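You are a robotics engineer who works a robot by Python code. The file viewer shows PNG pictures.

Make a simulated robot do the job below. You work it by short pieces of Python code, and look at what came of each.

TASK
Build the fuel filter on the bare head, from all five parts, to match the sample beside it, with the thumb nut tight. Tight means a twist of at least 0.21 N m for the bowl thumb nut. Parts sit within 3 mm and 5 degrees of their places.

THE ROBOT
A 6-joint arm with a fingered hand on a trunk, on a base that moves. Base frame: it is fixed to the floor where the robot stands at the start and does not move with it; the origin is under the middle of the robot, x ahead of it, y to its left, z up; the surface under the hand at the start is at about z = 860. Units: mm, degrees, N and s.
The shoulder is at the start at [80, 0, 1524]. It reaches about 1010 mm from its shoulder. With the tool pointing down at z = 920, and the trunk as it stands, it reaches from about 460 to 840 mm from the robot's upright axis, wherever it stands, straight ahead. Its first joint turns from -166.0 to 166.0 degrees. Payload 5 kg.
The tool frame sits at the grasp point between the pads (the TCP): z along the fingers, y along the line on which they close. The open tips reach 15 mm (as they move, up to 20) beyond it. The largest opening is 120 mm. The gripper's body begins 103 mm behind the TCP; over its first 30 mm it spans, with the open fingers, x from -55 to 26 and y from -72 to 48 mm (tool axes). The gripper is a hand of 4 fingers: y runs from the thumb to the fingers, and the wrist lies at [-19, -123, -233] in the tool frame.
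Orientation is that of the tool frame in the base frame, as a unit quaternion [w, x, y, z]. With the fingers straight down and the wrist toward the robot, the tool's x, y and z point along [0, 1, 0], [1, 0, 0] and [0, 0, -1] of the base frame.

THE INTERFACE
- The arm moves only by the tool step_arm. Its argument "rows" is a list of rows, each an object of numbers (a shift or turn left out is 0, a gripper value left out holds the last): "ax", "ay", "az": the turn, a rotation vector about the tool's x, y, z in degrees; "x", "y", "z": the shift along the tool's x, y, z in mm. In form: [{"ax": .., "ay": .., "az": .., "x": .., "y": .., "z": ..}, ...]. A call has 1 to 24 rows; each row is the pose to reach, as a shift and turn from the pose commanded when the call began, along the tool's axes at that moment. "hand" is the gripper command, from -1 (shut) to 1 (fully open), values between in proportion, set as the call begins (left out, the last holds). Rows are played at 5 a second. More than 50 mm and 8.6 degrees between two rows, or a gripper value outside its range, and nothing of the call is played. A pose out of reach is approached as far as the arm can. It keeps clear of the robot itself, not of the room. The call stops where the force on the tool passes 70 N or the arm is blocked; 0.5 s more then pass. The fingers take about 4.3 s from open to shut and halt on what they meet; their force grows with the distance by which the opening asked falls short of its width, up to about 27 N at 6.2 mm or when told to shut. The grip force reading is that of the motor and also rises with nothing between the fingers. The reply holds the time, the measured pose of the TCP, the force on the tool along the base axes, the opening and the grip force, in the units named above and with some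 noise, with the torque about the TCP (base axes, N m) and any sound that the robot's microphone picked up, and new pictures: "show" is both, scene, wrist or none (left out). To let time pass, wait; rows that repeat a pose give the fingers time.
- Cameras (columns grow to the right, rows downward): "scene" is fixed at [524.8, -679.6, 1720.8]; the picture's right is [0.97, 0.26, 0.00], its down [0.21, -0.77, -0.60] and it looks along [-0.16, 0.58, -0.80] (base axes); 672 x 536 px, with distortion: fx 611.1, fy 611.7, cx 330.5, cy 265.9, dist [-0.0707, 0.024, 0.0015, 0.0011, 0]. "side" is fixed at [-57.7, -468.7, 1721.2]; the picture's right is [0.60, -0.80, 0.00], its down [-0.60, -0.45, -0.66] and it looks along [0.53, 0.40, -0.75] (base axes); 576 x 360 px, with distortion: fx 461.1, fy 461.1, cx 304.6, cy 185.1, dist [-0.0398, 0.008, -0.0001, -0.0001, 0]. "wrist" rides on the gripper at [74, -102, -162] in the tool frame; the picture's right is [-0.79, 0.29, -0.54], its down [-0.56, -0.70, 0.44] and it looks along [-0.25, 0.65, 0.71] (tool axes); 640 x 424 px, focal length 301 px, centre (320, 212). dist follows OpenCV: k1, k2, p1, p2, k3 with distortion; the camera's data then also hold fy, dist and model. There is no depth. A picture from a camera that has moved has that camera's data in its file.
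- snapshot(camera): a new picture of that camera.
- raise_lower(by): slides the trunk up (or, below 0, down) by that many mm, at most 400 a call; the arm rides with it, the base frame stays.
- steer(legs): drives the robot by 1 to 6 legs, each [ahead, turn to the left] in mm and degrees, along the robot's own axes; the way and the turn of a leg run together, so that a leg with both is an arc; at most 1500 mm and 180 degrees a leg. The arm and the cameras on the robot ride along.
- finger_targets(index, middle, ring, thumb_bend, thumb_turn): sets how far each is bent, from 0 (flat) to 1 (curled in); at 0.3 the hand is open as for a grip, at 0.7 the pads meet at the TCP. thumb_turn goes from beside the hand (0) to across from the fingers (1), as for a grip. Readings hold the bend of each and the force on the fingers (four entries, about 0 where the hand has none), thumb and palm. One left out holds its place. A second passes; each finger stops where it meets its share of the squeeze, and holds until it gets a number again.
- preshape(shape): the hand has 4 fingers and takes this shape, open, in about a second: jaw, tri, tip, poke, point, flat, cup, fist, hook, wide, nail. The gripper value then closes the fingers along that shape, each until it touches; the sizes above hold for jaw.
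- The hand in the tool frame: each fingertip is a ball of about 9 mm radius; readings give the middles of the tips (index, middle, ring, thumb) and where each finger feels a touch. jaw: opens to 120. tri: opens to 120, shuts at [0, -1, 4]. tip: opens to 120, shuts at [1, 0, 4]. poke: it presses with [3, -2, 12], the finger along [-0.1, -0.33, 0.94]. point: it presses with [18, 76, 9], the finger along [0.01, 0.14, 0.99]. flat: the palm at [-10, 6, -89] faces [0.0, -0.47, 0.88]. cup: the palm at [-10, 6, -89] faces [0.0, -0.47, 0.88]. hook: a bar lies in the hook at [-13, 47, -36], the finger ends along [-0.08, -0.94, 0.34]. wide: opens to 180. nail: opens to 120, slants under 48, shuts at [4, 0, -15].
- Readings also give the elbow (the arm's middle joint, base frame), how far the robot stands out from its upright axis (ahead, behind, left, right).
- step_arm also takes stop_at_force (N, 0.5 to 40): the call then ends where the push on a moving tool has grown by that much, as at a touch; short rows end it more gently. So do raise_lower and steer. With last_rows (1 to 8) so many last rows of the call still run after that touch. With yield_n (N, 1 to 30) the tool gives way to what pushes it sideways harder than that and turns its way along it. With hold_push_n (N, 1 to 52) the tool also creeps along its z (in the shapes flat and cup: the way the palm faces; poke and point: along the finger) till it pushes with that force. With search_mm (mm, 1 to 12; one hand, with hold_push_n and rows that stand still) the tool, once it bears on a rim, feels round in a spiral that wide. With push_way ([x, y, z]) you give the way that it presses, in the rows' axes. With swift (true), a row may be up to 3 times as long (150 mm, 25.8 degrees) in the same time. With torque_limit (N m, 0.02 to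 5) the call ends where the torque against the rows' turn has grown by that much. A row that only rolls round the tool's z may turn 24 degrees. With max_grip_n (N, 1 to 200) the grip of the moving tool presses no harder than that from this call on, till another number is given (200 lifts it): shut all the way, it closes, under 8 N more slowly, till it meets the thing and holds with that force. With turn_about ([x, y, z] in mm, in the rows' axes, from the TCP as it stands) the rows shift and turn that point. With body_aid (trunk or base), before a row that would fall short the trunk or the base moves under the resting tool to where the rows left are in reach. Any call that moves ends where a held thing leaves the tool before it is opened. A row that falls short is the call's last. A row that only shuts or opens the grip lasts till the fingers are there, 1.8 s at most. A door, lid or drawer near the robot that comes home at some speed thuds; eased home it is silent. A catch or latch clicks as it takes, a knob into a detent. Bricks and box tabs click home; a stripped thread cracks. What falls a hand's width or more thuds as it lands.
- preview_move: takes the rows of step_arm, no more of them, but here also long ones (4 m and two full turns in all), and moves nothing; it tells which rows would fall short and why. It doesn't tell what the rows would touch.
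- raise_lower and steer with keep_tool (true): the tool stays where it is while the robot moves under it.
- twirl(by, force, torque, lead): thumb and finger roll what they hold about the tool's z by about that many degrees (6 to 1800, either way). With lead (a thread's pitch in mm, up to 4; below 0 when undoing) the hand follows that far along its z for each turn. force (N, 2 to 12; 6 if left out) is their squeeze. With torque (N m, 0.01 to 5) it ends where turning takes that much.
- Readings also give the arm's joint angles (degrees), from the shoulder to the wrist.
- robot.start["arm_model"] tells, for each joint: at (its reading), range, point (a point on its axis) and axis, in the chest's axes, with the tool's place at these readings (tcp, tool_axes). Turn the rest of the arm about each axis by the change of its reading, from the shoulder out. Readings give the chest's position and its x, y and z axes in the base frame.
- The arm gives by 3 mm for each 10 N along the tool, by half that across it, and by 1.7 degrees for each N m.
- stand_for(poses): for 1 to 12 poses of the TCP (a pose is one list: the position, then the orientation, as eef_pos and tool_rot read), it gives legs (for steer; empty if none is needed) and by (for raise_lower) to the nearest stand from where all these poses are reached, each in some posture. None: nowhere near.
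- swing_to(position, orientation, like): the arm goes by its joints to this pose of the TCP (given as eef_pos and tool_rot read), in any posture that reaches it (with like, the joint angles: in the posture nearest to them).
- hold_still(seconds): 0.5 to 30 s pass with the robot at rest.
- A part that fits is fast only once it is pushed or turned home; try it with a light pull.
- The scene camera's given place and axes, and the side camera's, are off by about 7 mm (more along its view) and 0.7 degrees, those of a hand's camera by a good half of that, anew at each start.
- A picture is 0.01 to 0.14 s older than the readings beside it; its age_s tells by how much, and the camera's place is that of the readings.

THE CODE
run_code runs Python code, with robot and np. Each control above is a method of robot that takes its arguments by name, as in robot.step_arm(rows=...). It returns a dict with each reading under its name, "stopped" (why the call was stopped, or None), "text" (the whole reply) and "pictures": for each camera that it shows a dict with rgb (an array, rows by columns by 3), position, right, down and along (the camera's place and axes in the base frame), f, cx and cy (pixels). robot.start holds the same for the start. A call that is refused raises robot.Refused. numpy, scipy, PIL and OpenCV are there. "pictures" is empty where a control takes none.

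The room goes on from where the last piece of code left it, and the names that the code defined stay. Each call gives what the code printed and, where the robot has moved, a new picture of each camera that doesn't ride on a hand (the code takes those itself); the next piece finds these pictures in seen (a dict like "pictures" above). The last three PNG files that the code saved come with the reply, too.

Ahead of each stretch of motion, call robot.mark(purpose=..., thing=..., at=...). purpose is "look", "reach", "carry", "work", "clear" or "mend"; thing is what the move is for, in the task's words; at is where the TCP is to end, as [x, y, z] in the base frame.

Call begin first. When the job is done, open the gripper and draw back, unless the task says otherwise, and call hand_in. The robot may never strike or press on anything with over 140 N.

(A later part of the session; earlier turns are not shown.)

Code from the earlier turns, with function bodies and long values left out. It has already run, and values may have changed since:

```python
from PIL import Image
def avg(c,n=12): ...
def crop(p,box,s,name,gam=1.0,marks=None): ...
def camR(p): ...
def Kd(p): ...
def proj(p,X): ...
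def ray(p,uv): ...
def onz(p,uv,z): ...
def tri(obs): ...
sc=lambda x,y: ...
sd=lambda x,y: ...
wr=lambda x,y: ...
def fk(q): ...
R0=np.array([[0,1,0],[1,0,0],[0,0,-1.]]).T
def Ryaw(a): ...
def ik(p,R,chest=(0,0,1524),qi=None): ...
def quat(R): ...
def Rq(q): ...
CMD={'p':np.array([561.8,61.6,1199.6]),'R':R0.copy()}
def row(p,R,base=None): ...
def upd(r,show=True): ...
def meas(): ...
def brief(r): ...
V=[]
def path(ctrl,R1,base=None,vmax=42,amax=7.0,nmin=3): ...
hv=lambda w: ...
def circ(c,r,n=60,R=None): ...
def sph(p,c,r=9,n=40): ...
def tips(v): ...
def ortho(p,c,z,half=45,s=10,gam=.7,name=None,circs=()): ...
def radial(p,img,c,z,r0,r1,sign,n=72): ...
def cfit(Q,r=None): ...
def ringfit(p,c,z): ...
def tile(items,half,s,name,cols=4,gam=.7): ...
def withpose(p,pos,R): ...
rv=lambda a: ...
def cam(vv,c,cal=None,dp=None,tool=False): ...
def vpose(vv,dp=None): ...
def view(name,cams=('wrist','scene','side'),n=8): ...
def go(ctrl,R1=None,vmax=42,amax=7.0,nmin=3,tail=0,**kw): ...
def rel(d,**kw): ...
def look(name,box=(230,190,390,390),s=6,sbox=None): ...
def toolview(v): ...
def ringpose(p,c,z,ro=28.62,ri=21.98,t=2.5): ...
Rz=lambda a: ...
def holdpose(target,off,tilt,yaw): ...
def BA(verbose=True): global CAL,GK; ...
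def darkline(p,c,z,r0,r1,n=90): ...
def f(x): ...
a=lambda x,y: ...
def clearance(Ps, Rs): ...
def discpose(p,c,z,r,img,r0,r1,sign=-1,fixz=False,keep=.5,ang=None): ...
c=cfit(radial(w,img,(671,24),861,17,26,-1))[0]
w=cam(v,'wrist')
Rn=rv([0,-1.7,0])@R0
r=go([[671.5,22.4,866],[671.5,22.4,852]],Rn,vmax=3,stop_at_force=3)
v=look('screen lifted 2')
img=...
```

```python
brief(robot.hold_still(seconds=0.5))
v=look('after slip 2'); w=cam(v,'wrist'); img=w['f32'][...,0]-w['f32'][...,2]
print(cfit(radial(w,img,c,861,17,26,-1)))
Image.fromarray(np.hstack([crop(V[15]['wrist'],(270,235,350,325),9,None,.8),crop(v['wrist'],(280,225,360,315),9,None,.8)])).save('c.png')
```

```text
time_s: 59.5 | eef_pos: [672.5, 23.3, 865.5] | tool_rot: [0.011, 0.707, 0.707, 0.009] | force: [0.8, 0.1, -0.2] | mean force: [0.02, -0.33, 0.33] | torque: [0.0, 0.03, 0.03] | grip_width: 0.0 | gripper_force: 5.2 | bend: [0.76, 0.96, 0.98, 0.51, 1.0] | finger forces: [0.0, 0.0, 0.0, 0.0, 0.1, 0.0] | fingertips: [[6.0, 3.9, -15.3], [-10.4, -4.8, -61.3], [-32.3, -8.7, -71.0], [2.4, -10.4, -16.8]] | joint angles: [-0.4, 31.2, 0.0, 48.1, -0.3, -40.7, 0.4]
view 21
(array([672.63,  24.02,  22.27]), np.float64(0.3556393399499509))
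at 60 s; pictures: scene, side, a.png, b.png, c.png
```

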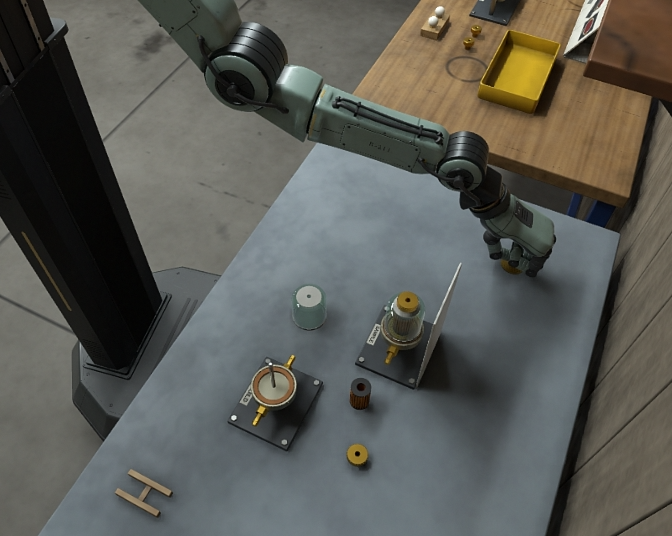

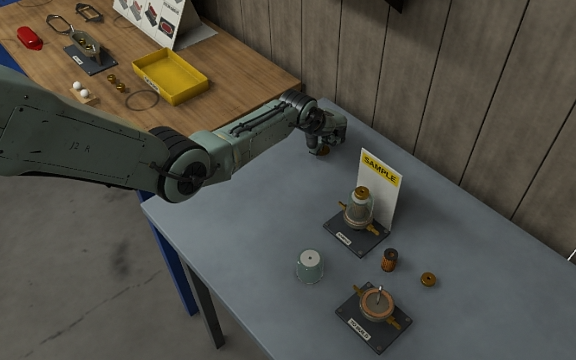

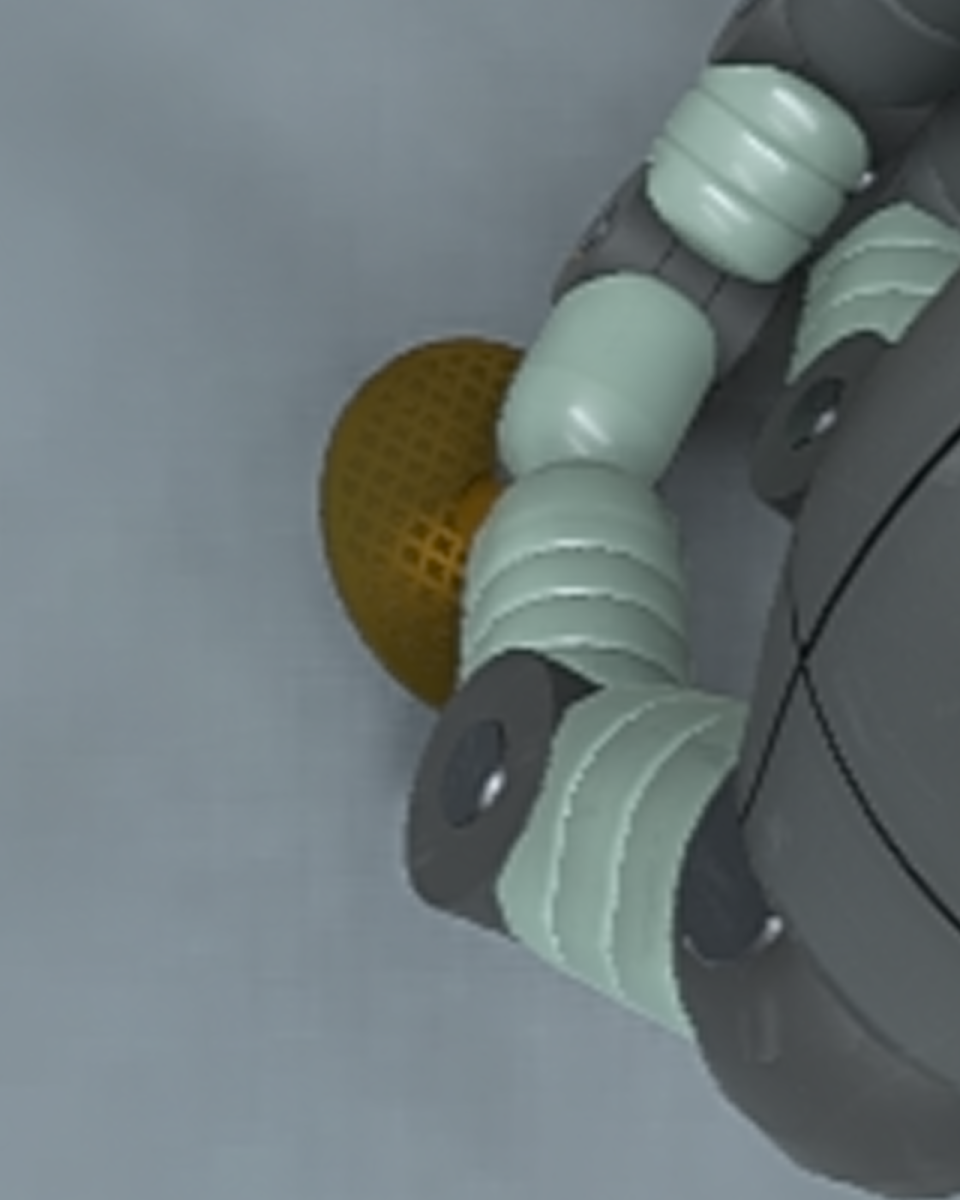

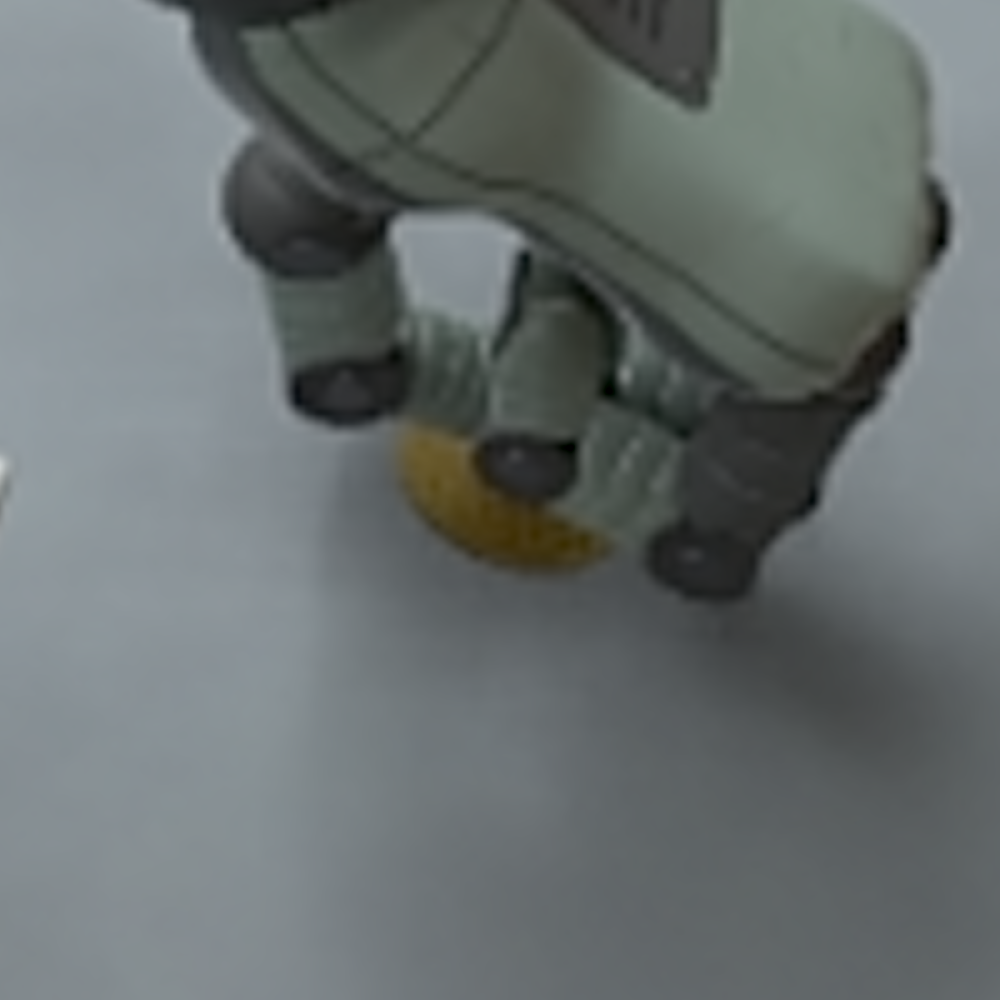

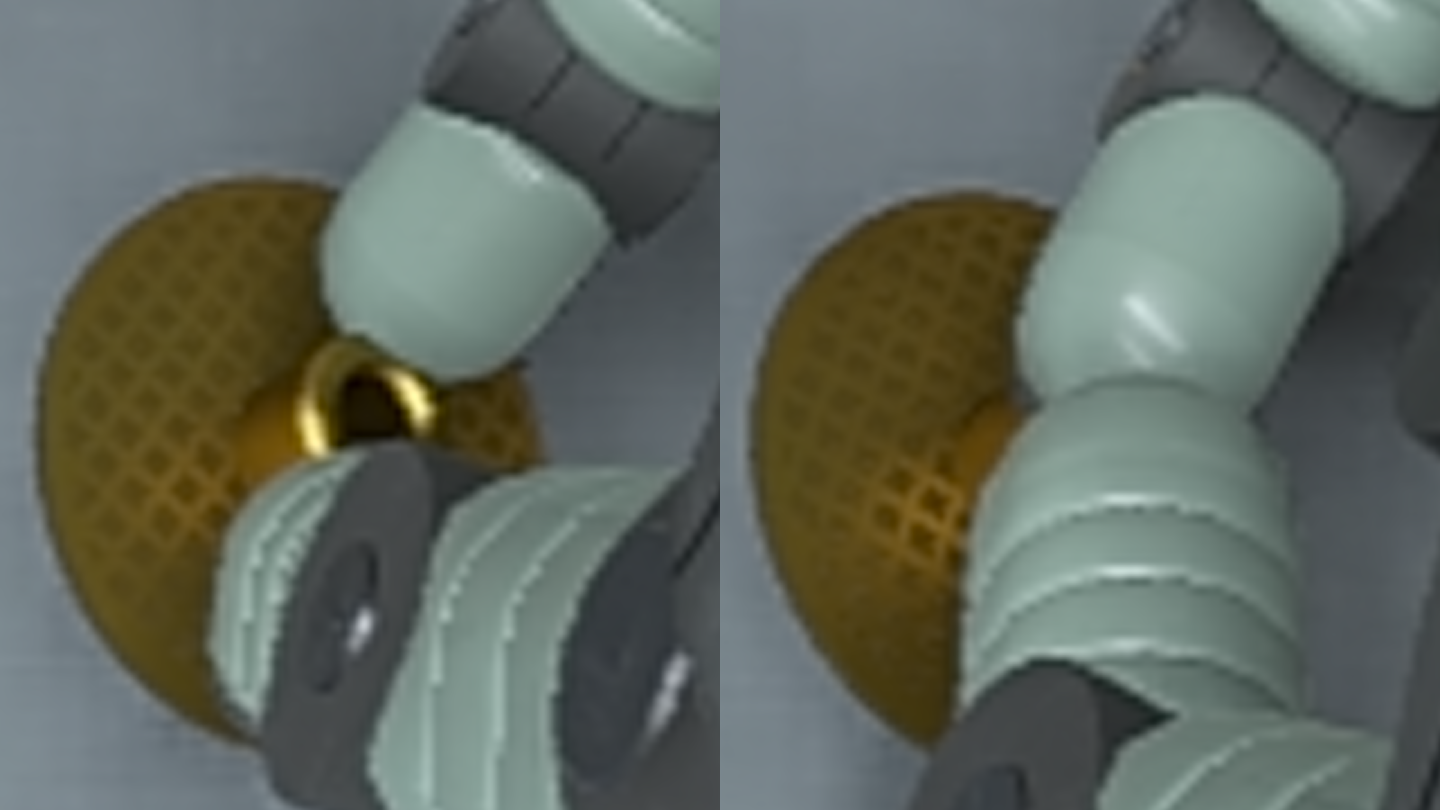

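```python
w=cam(V[19],'wrist'); img=w['f32'][...,0]-w['f32'][...,2]
c=cfit(radial(w,img,(672,24.5),861,18,25,-1))[0]; print(c,discpose(w,c,861,21.7,img,18,25))
robot.mark(purpose='mend',thing='screen',at=[float(c[0]+1),float(c[1]-2.8),859])
t=np.array([c[0]+1,c[1]-2.8,858.8])
Ps=[CMD['p']+(t-CMD['p'])*[u,u,z] for u,z in((.2,0),(.5,0),(.8,0),(1,.1),(1,.35),(1,.7),(1,1))]
brief(robot.step_arm(rows=[row(p,CMD['R']) for p in Ps],hand=hv(17),stop_at_force=3)); CMD['p']=t
v=look('nails at hub'); t=toolview(v); img=t['f32'][...,0]-t['f32'][...,2]; print(discpose(t,(-1,3),2,21.7,img,18,25))
```

```text
[672.74  24.65  21.75] (array([673.37,  24.27, 860.02,  -0.36,  -1.11]), np.float64(0.04), 77)
time_s: 61.8 | eef_pos: [673.3, 22.1, 859.3] | tool_rot: [0.011, 0.707, 0.707, 0.009] | force: [0.2, 0.6, 0.5] | torque: [0.03, -0.05, 0.01] | grip_width: 16.7 | gripper_force: 0.1 | bend: [0.73, 0.93, 0.95, 0.48, 1.0] | finger forces: [0.0, 0.0, 0.0, 0.1, 0.0, 0.1] | fingertips: [[3.9, 18.4, -14.7], [-11.9, -3.7, -55.6], [-33.2, -7.6, -65.3], [3.4, -18.8, -15.6]] | joint angles: [-0.3, 32.2, 0.0, 45.3, -0.2, -38.8, 0.3] | joints allow a turn about the tool's z of: [50.0, -30.0]
view 22
(array([-0.56,  2.76,  1.42, -0.05,  0.19]), np.float64(0.04), 75)
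at 62 s; pictures: scene, side, a.png, b.png, c.png
```

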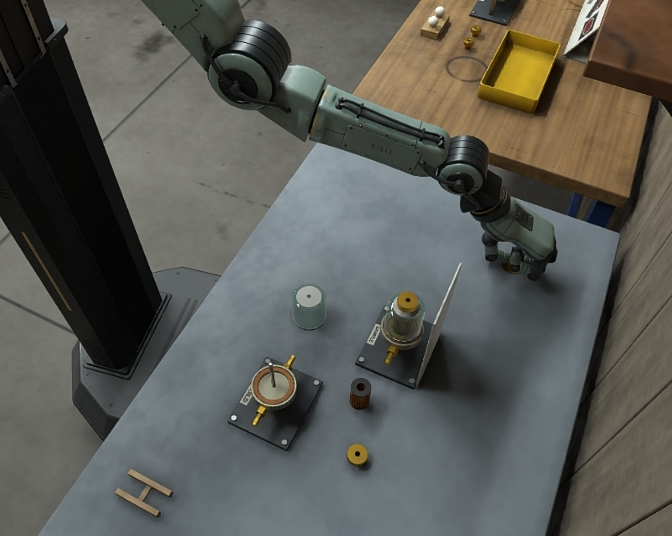

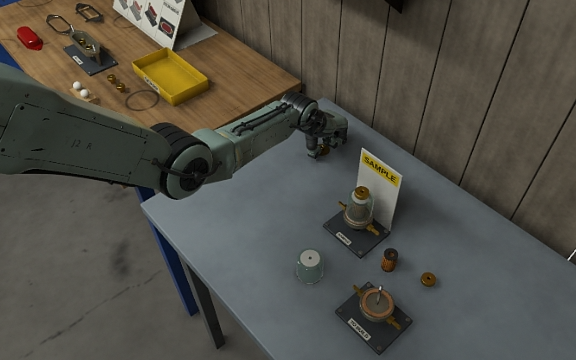

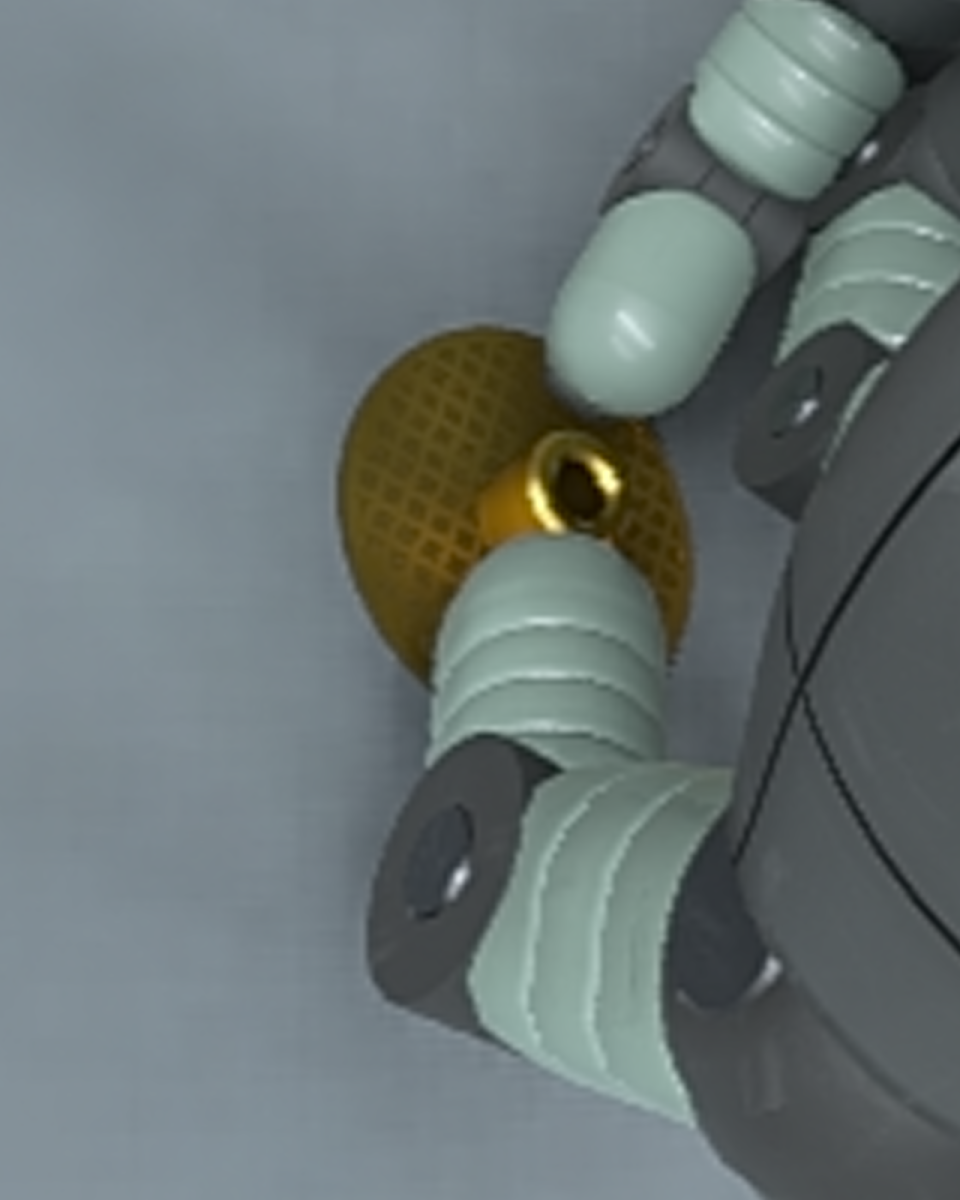

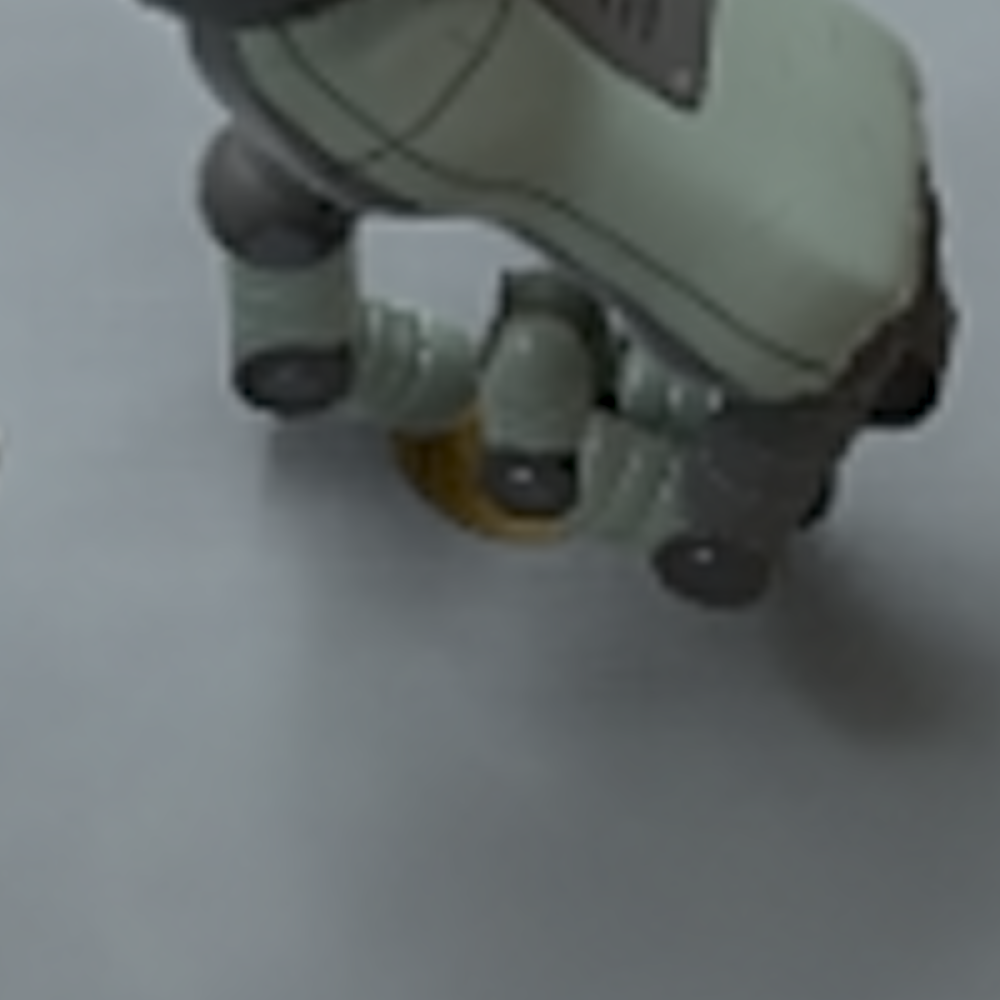

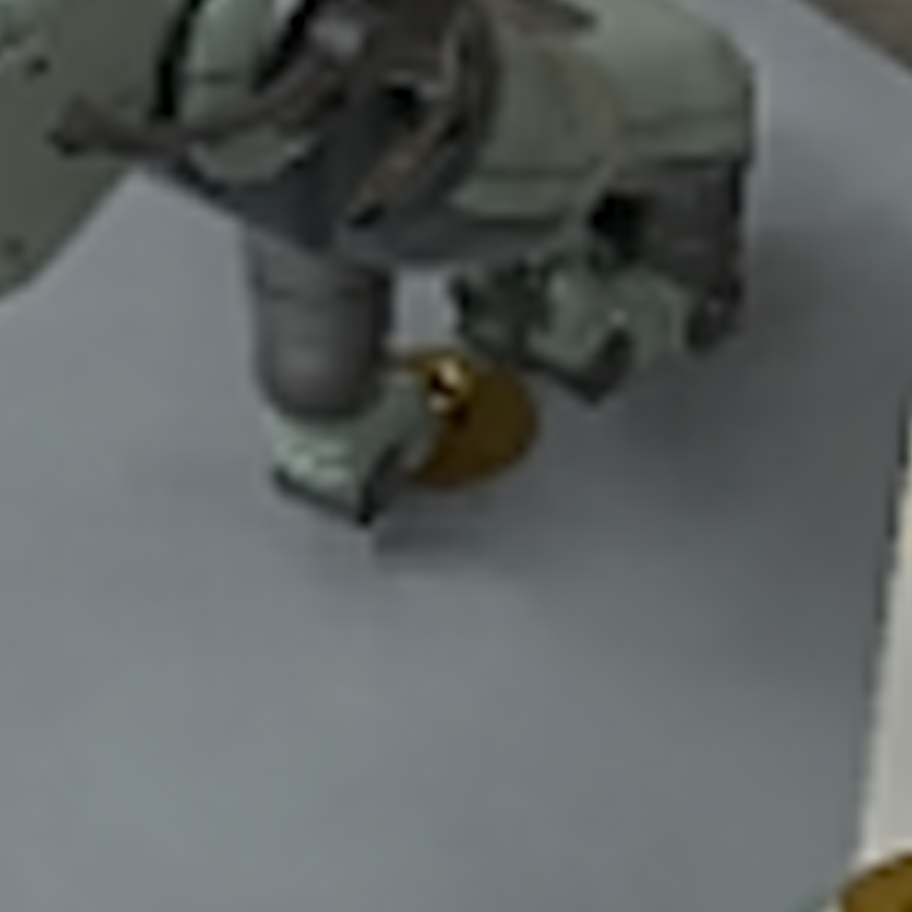

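```python
rel([0,-.5,-.7],nmin=1,tail=5,hand=-1,max_grip_n=5)
v=look('nails on hub'); t=toolview(v); img=t['f32'][...,0]-t['f32'][...,2]; print(discpose(t,(-1,3),2,21.7,img,18,25))
```

```text
time_s: 63.8 | eef_pos: [674.2, 23.0, 858.7] | tool_rot: [0.011, 0.707, 0.707, 0.009] | force: [0.2, -0.3, 0.5] | mean force: [0.0, -0.05, 0.24] | torque: [0.06, 0.02, -0.01] | grip_width: 6.0 | gripper_force: 5.4 | bend: [0.74, 0.99, 1.0, 0.48, 1.0] | finger forces: [4.0, 0.1, 0.0, 0.0, 4.0, 0.0] | fingertips: [[4.6, 11.7, -14.2], [-11.3, -3.1, -66.7], [-33.7, -6.3, -75.9], [1.8, -14.0, -17.1]] | touch: [[3.8, 3.6, -12.4], -, -, [2.6, -7.5, -13.1]] | joint angles: [-0.3, 32.3, 0.0, 44.9, -0.2, -38.6, 0.3] | joints allow a turn about the tool's z of: [50.0, -30.0]
cmd [673.74  21.35 858.1 ] meas-cmd [0.46 1.65 0.6 ] rot err [-0.16 -0.04 -0.  ]
view 23
(array([-1.61,  3.17,  2.69, -0.22,  0.62]), np.float64(0.04), 65)
at 64 s; pictures: scene, side, a.png, b.png, c.png
```

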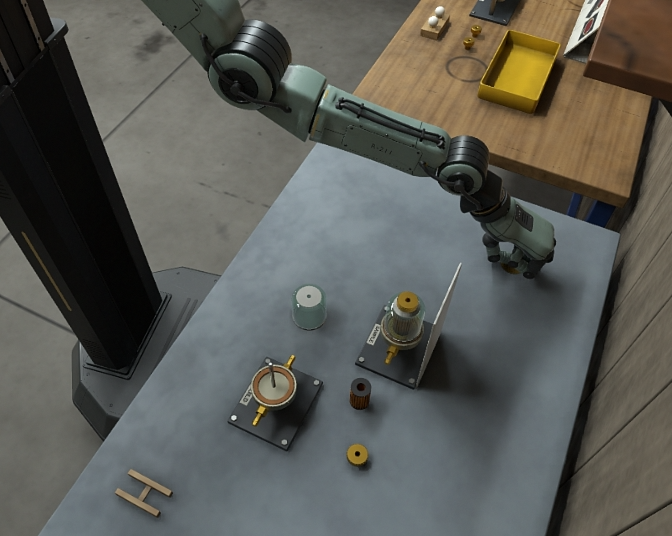

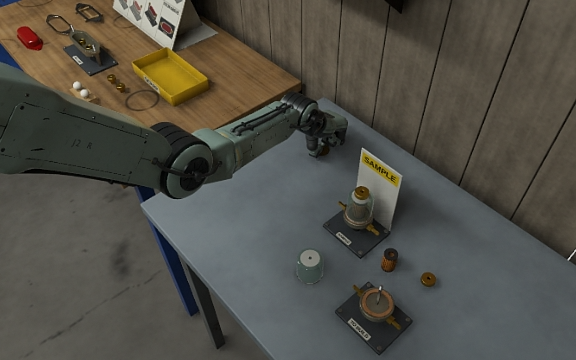

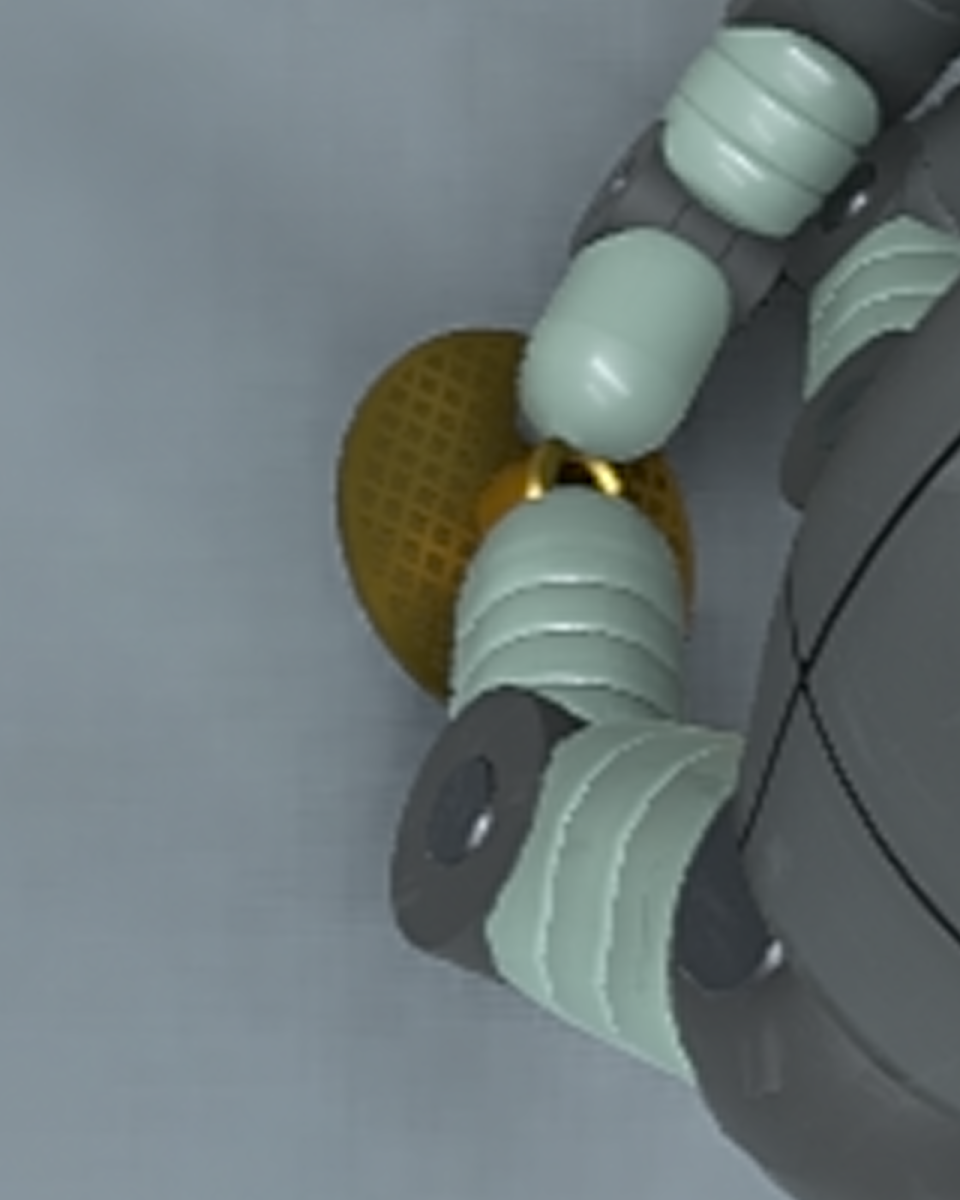

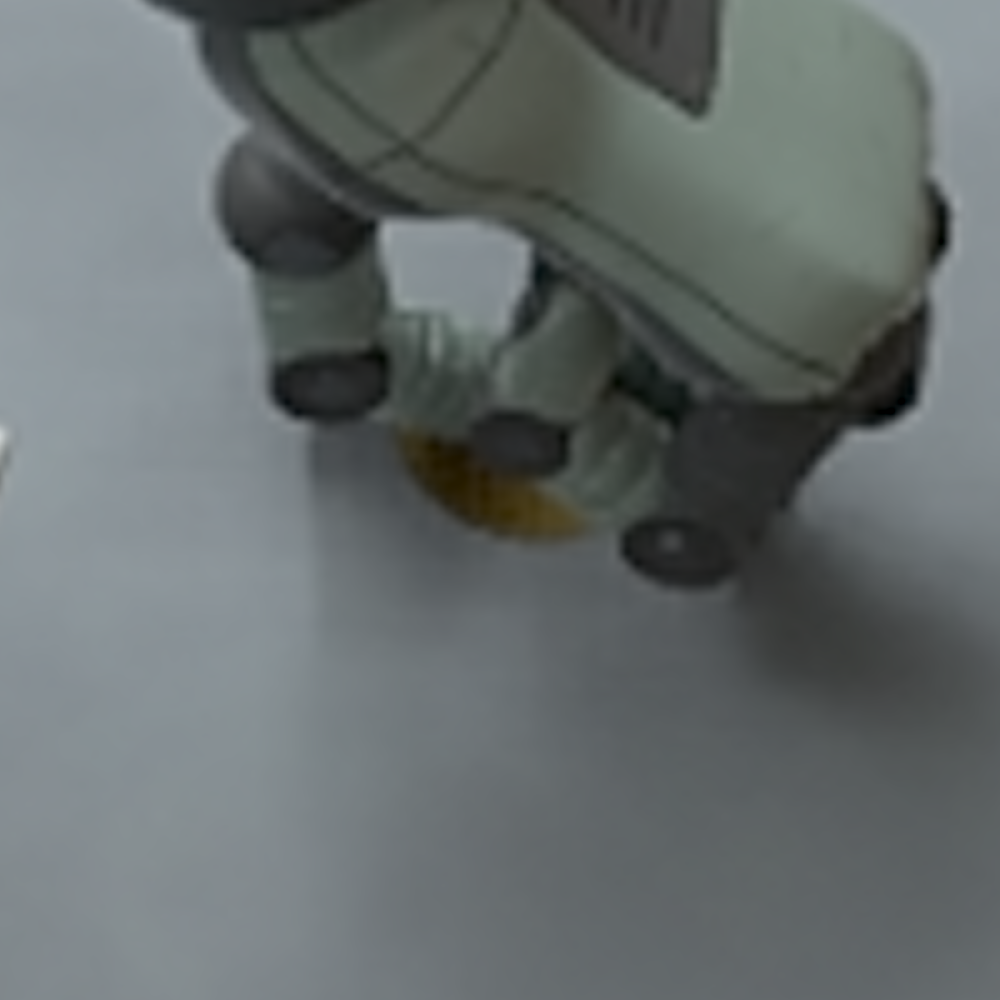

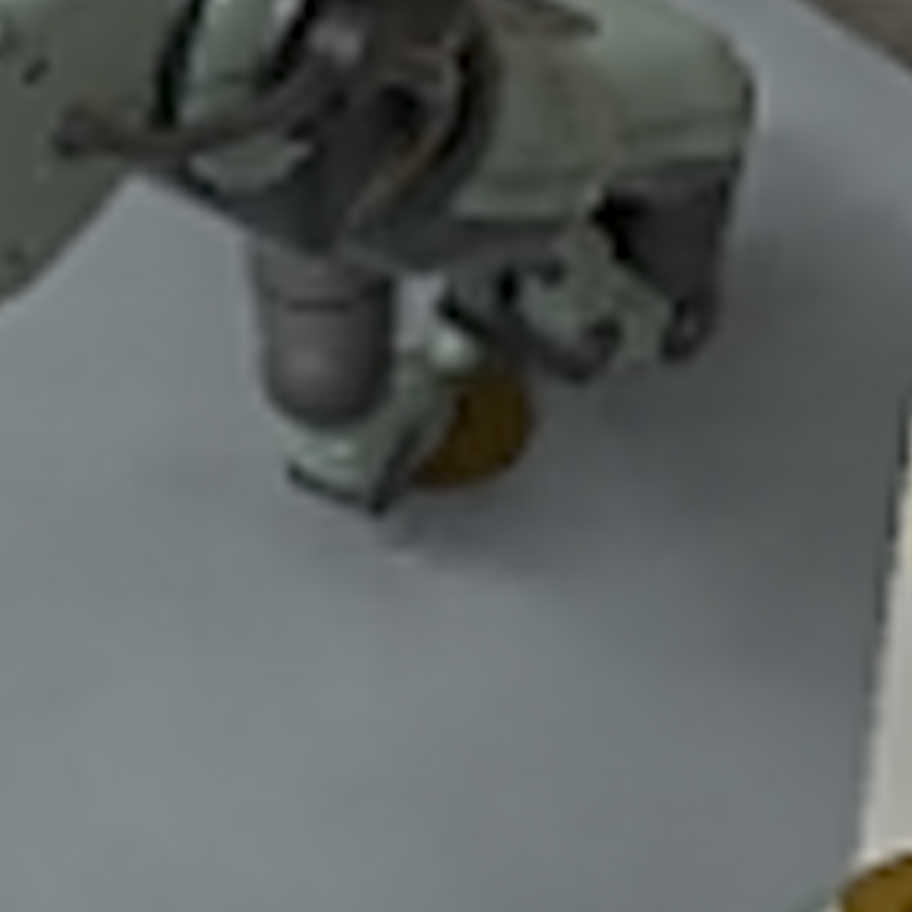

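```python
p0=CMD['p'].copy()
r=brief(robot.step_arm(rows=[row(p0+[0,0,-z],CMD['R']) for z in(0,.3,1.2,2.1,2.7,2.7)],hand=hv(13))); CMD['p']=p0+[0,0,-2.7]
v=view('reseat'); t=toolview(v); img=t['f32'][...,0]-t['f32'][...,2]; print(discpose(t,(-1,3),5,21.7,img,18,25))
```

```text
time_s: 66.0 | eef_pos: [674.7, 22.8, 855.1] | tool_rot: [0.011, 0.707, 0.707, 0.009] | force: [-0.4, 0.2, 0.1] | torque: [0.0, -0.01, 0.01] | grip_width: 14.4 | gripper_force: 0.1 | bend: [0.73, 0.93, 0.95, 0.48, 1.0] | finger forces: [0.0, 0.0, 0.0, 0.0, 0.0, 0.1] | fingertips: [[5.0, 15.4, -14.7], [-11.3, -4.5, -56.4], [-33.0, -9.0, -65.9], [2.9, -16.4, -17.5]] | joint angles: [-0.3, 32.6, 0.0, 43.9, -0.2, -37.9, 0.3] | joints allow a turn about the tool's z of: [50.0, -30.0]
view 24
(array([-0.82,  2.75,  4.82, -0.12, -0.05]), np.float64(0.04), 70)
at 66 s; pictures: scene, side
```

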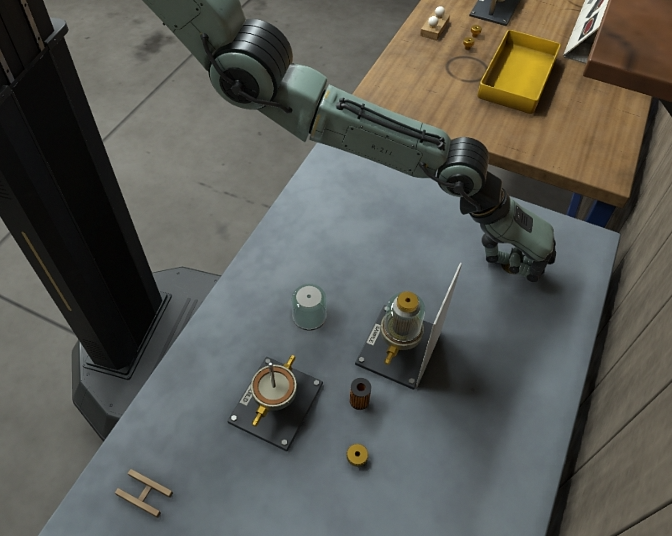

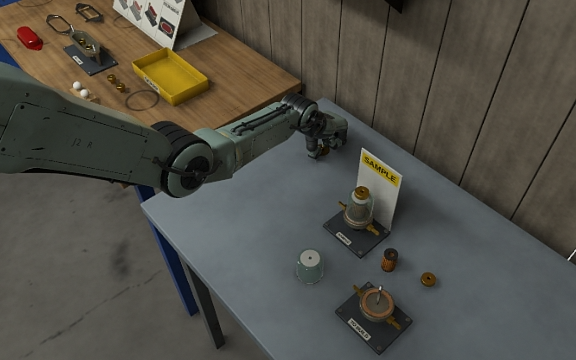

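```python
rel([0,-.5,-.6],nmin=1,tail=5,hand=-1,max_grip_n=5)
v=look('nails on hub 2'); t=toolview(v); img=t['f32'][...,0]-t['f32'][...,2]; print(discpose(t,(-1,3),5,21.7,img,18,25))
```

```text
time_s: 67.8 | eef_pos: [673.9, 21.1, 855.4] | tool_rot: [0.011, 0.707, 0.707, 0.01] | force: [0.3, 0.7, 1.3] | mean force: [-0.18, -0.09, 1.14] | torque: [0.03, -0.01, 0.0] | grip_width: 7.9 | gripper_force: 5.1 | bend: [0.74, 0.99, 1.0, 0.48, 1.0] | finger forces: [4.6, 0.1, 0.1, 0.2, 4.2, 0.0] | fingertips: [[6.0, 11.5, -15.2], [-11.1, -2.4, -66.9], [-32.5, -6.6, -76.0], [3.5, -14.6, -16.5]] | touch: [[5.9, 6.0, -13.2], -, -, [4.1, -5.7, -15.0]] | joint angles: [-0.2, 32.5, 0.0, 44.0, -0.1, -37.8, 0.1] | joints allow a turn about the tool's z of: [50.0, -30.0]
cmd [673.74  20.85 854.8 ] meas-cmd [0.16 0.25 0.6 ] rot err [-0.08 -0.12 -0.  ]
view 25
(array([-0.03,  3.48,  5.06,  0.02, -0.01]), np.float64(0.04), 69)
at 68 s; pictures: scene, side, a.png, b.png, c.png
```

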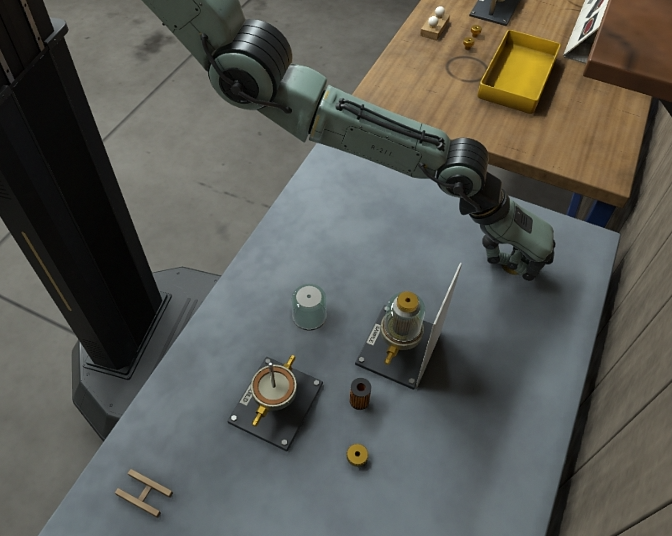

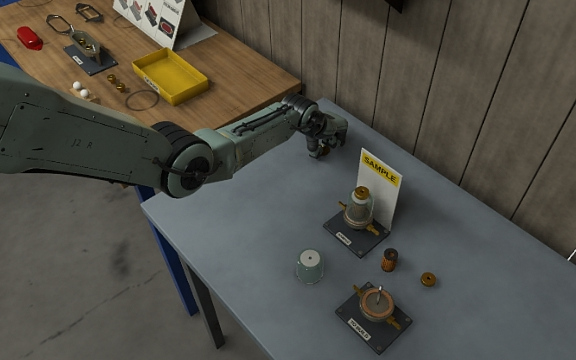

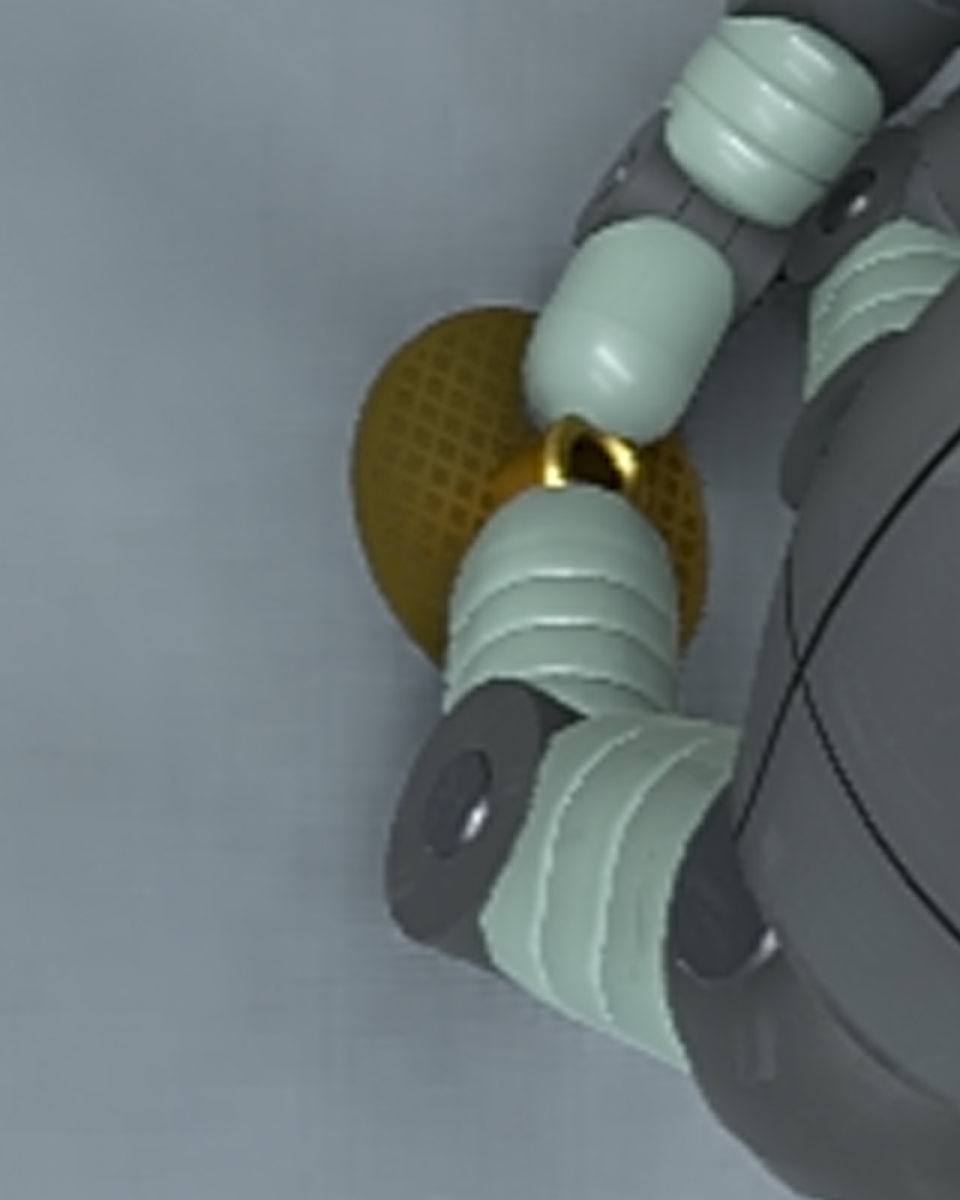

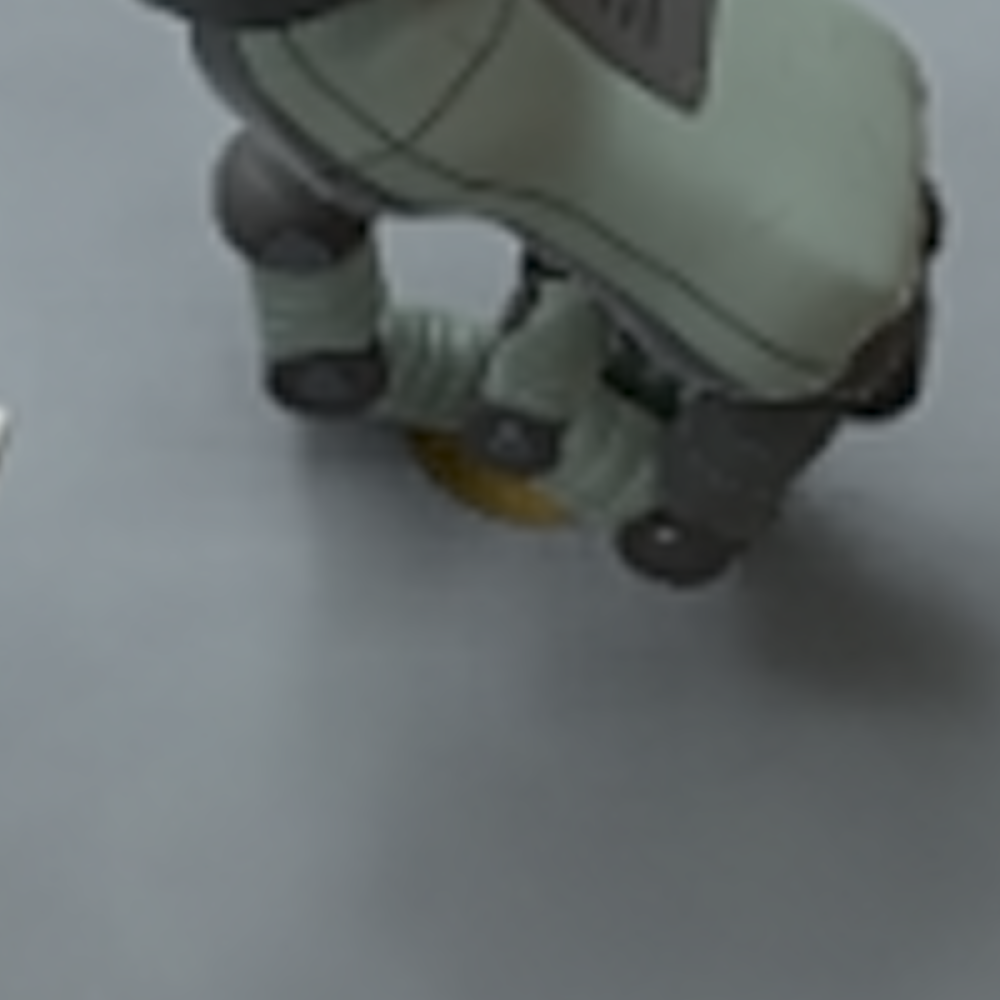

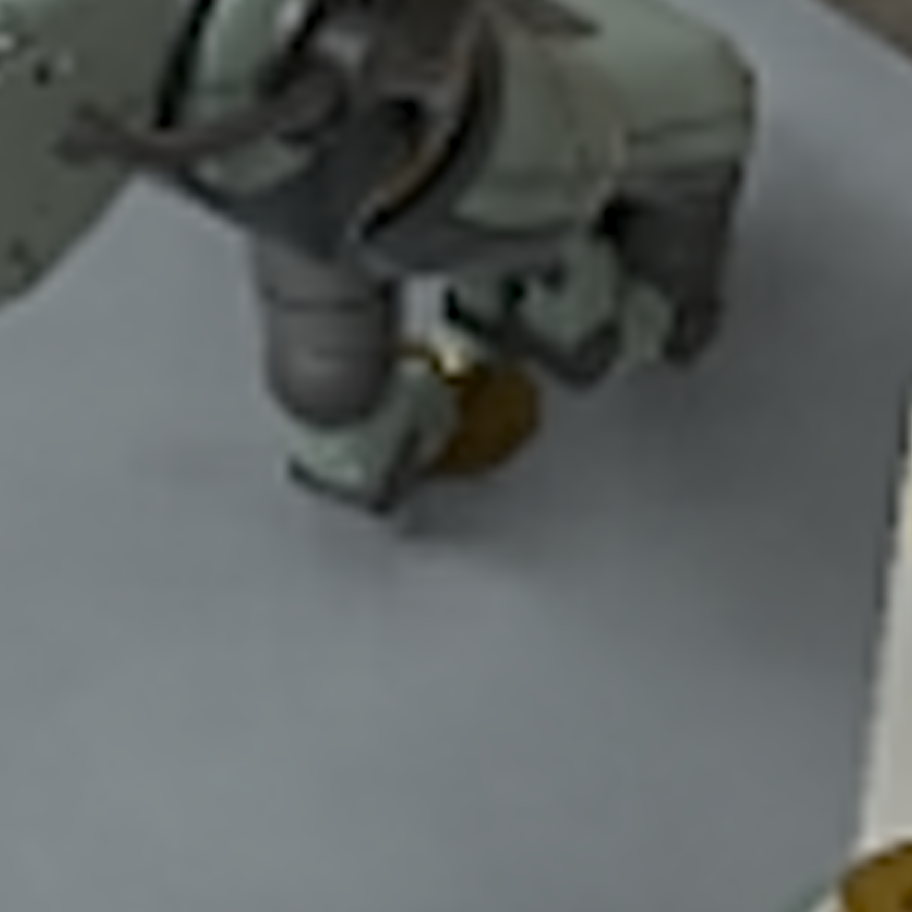

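```python
robot.mark(purpose='carry',thing='screen',at=[349,-338,917])
rel([0,0,22],vmax=6)
v=look('screen lifted 3'); t=toolview(v); img=t['f32'][...,0]-t['f32'][...,2]; print(discpose(t,(0,3.5),5,21.7,img,18,25))
```

```text
time_s: 69.3 | eef_pos: [675.2, 21.5, 876.4] | tool_rot: [0.011, 0.707, 0.707, 0.009] | force: [0.6, -0.2, 0.1] | torque: [0.0, -0.03, -0.03] | grip_width: 7.3 | gripper_force: 4.6 | bend: [0.74, 0.99, 1.0, 0.48, 1.0] | finger forces: [3.7, 0.0, 0.0, 0.0, 3.6, 0.0] | fingertips: [[4.7, 13.1, -13.7], [-11.1, -2.4, -66.9], [-32.5, -6.6, -76.0], [3.5, -14.6, -16.5]] | touch: [[5.3, 5.4, -14.8], -, -, [4.0, -6.2, -16.5]] | joint angles: [-0.2, 31.1, 0.0, 50.2, -0.2, -42.6, 0.1] | joints allow a turn about the tool's z of: [50.0, -40.0]
cmd [673.74  20.85 876.8 ] meas-cmd [ 1.46  0.65 -0.4 ] rot err [-0.16 -0.04 -0.  ]
view 26
(array([-0.25,  3.76,  4.86, -0.05,  0.58]), np.float64(0.05), 69)
at 69 s; pictures: scene, side, a.png, b.png, c.png
```

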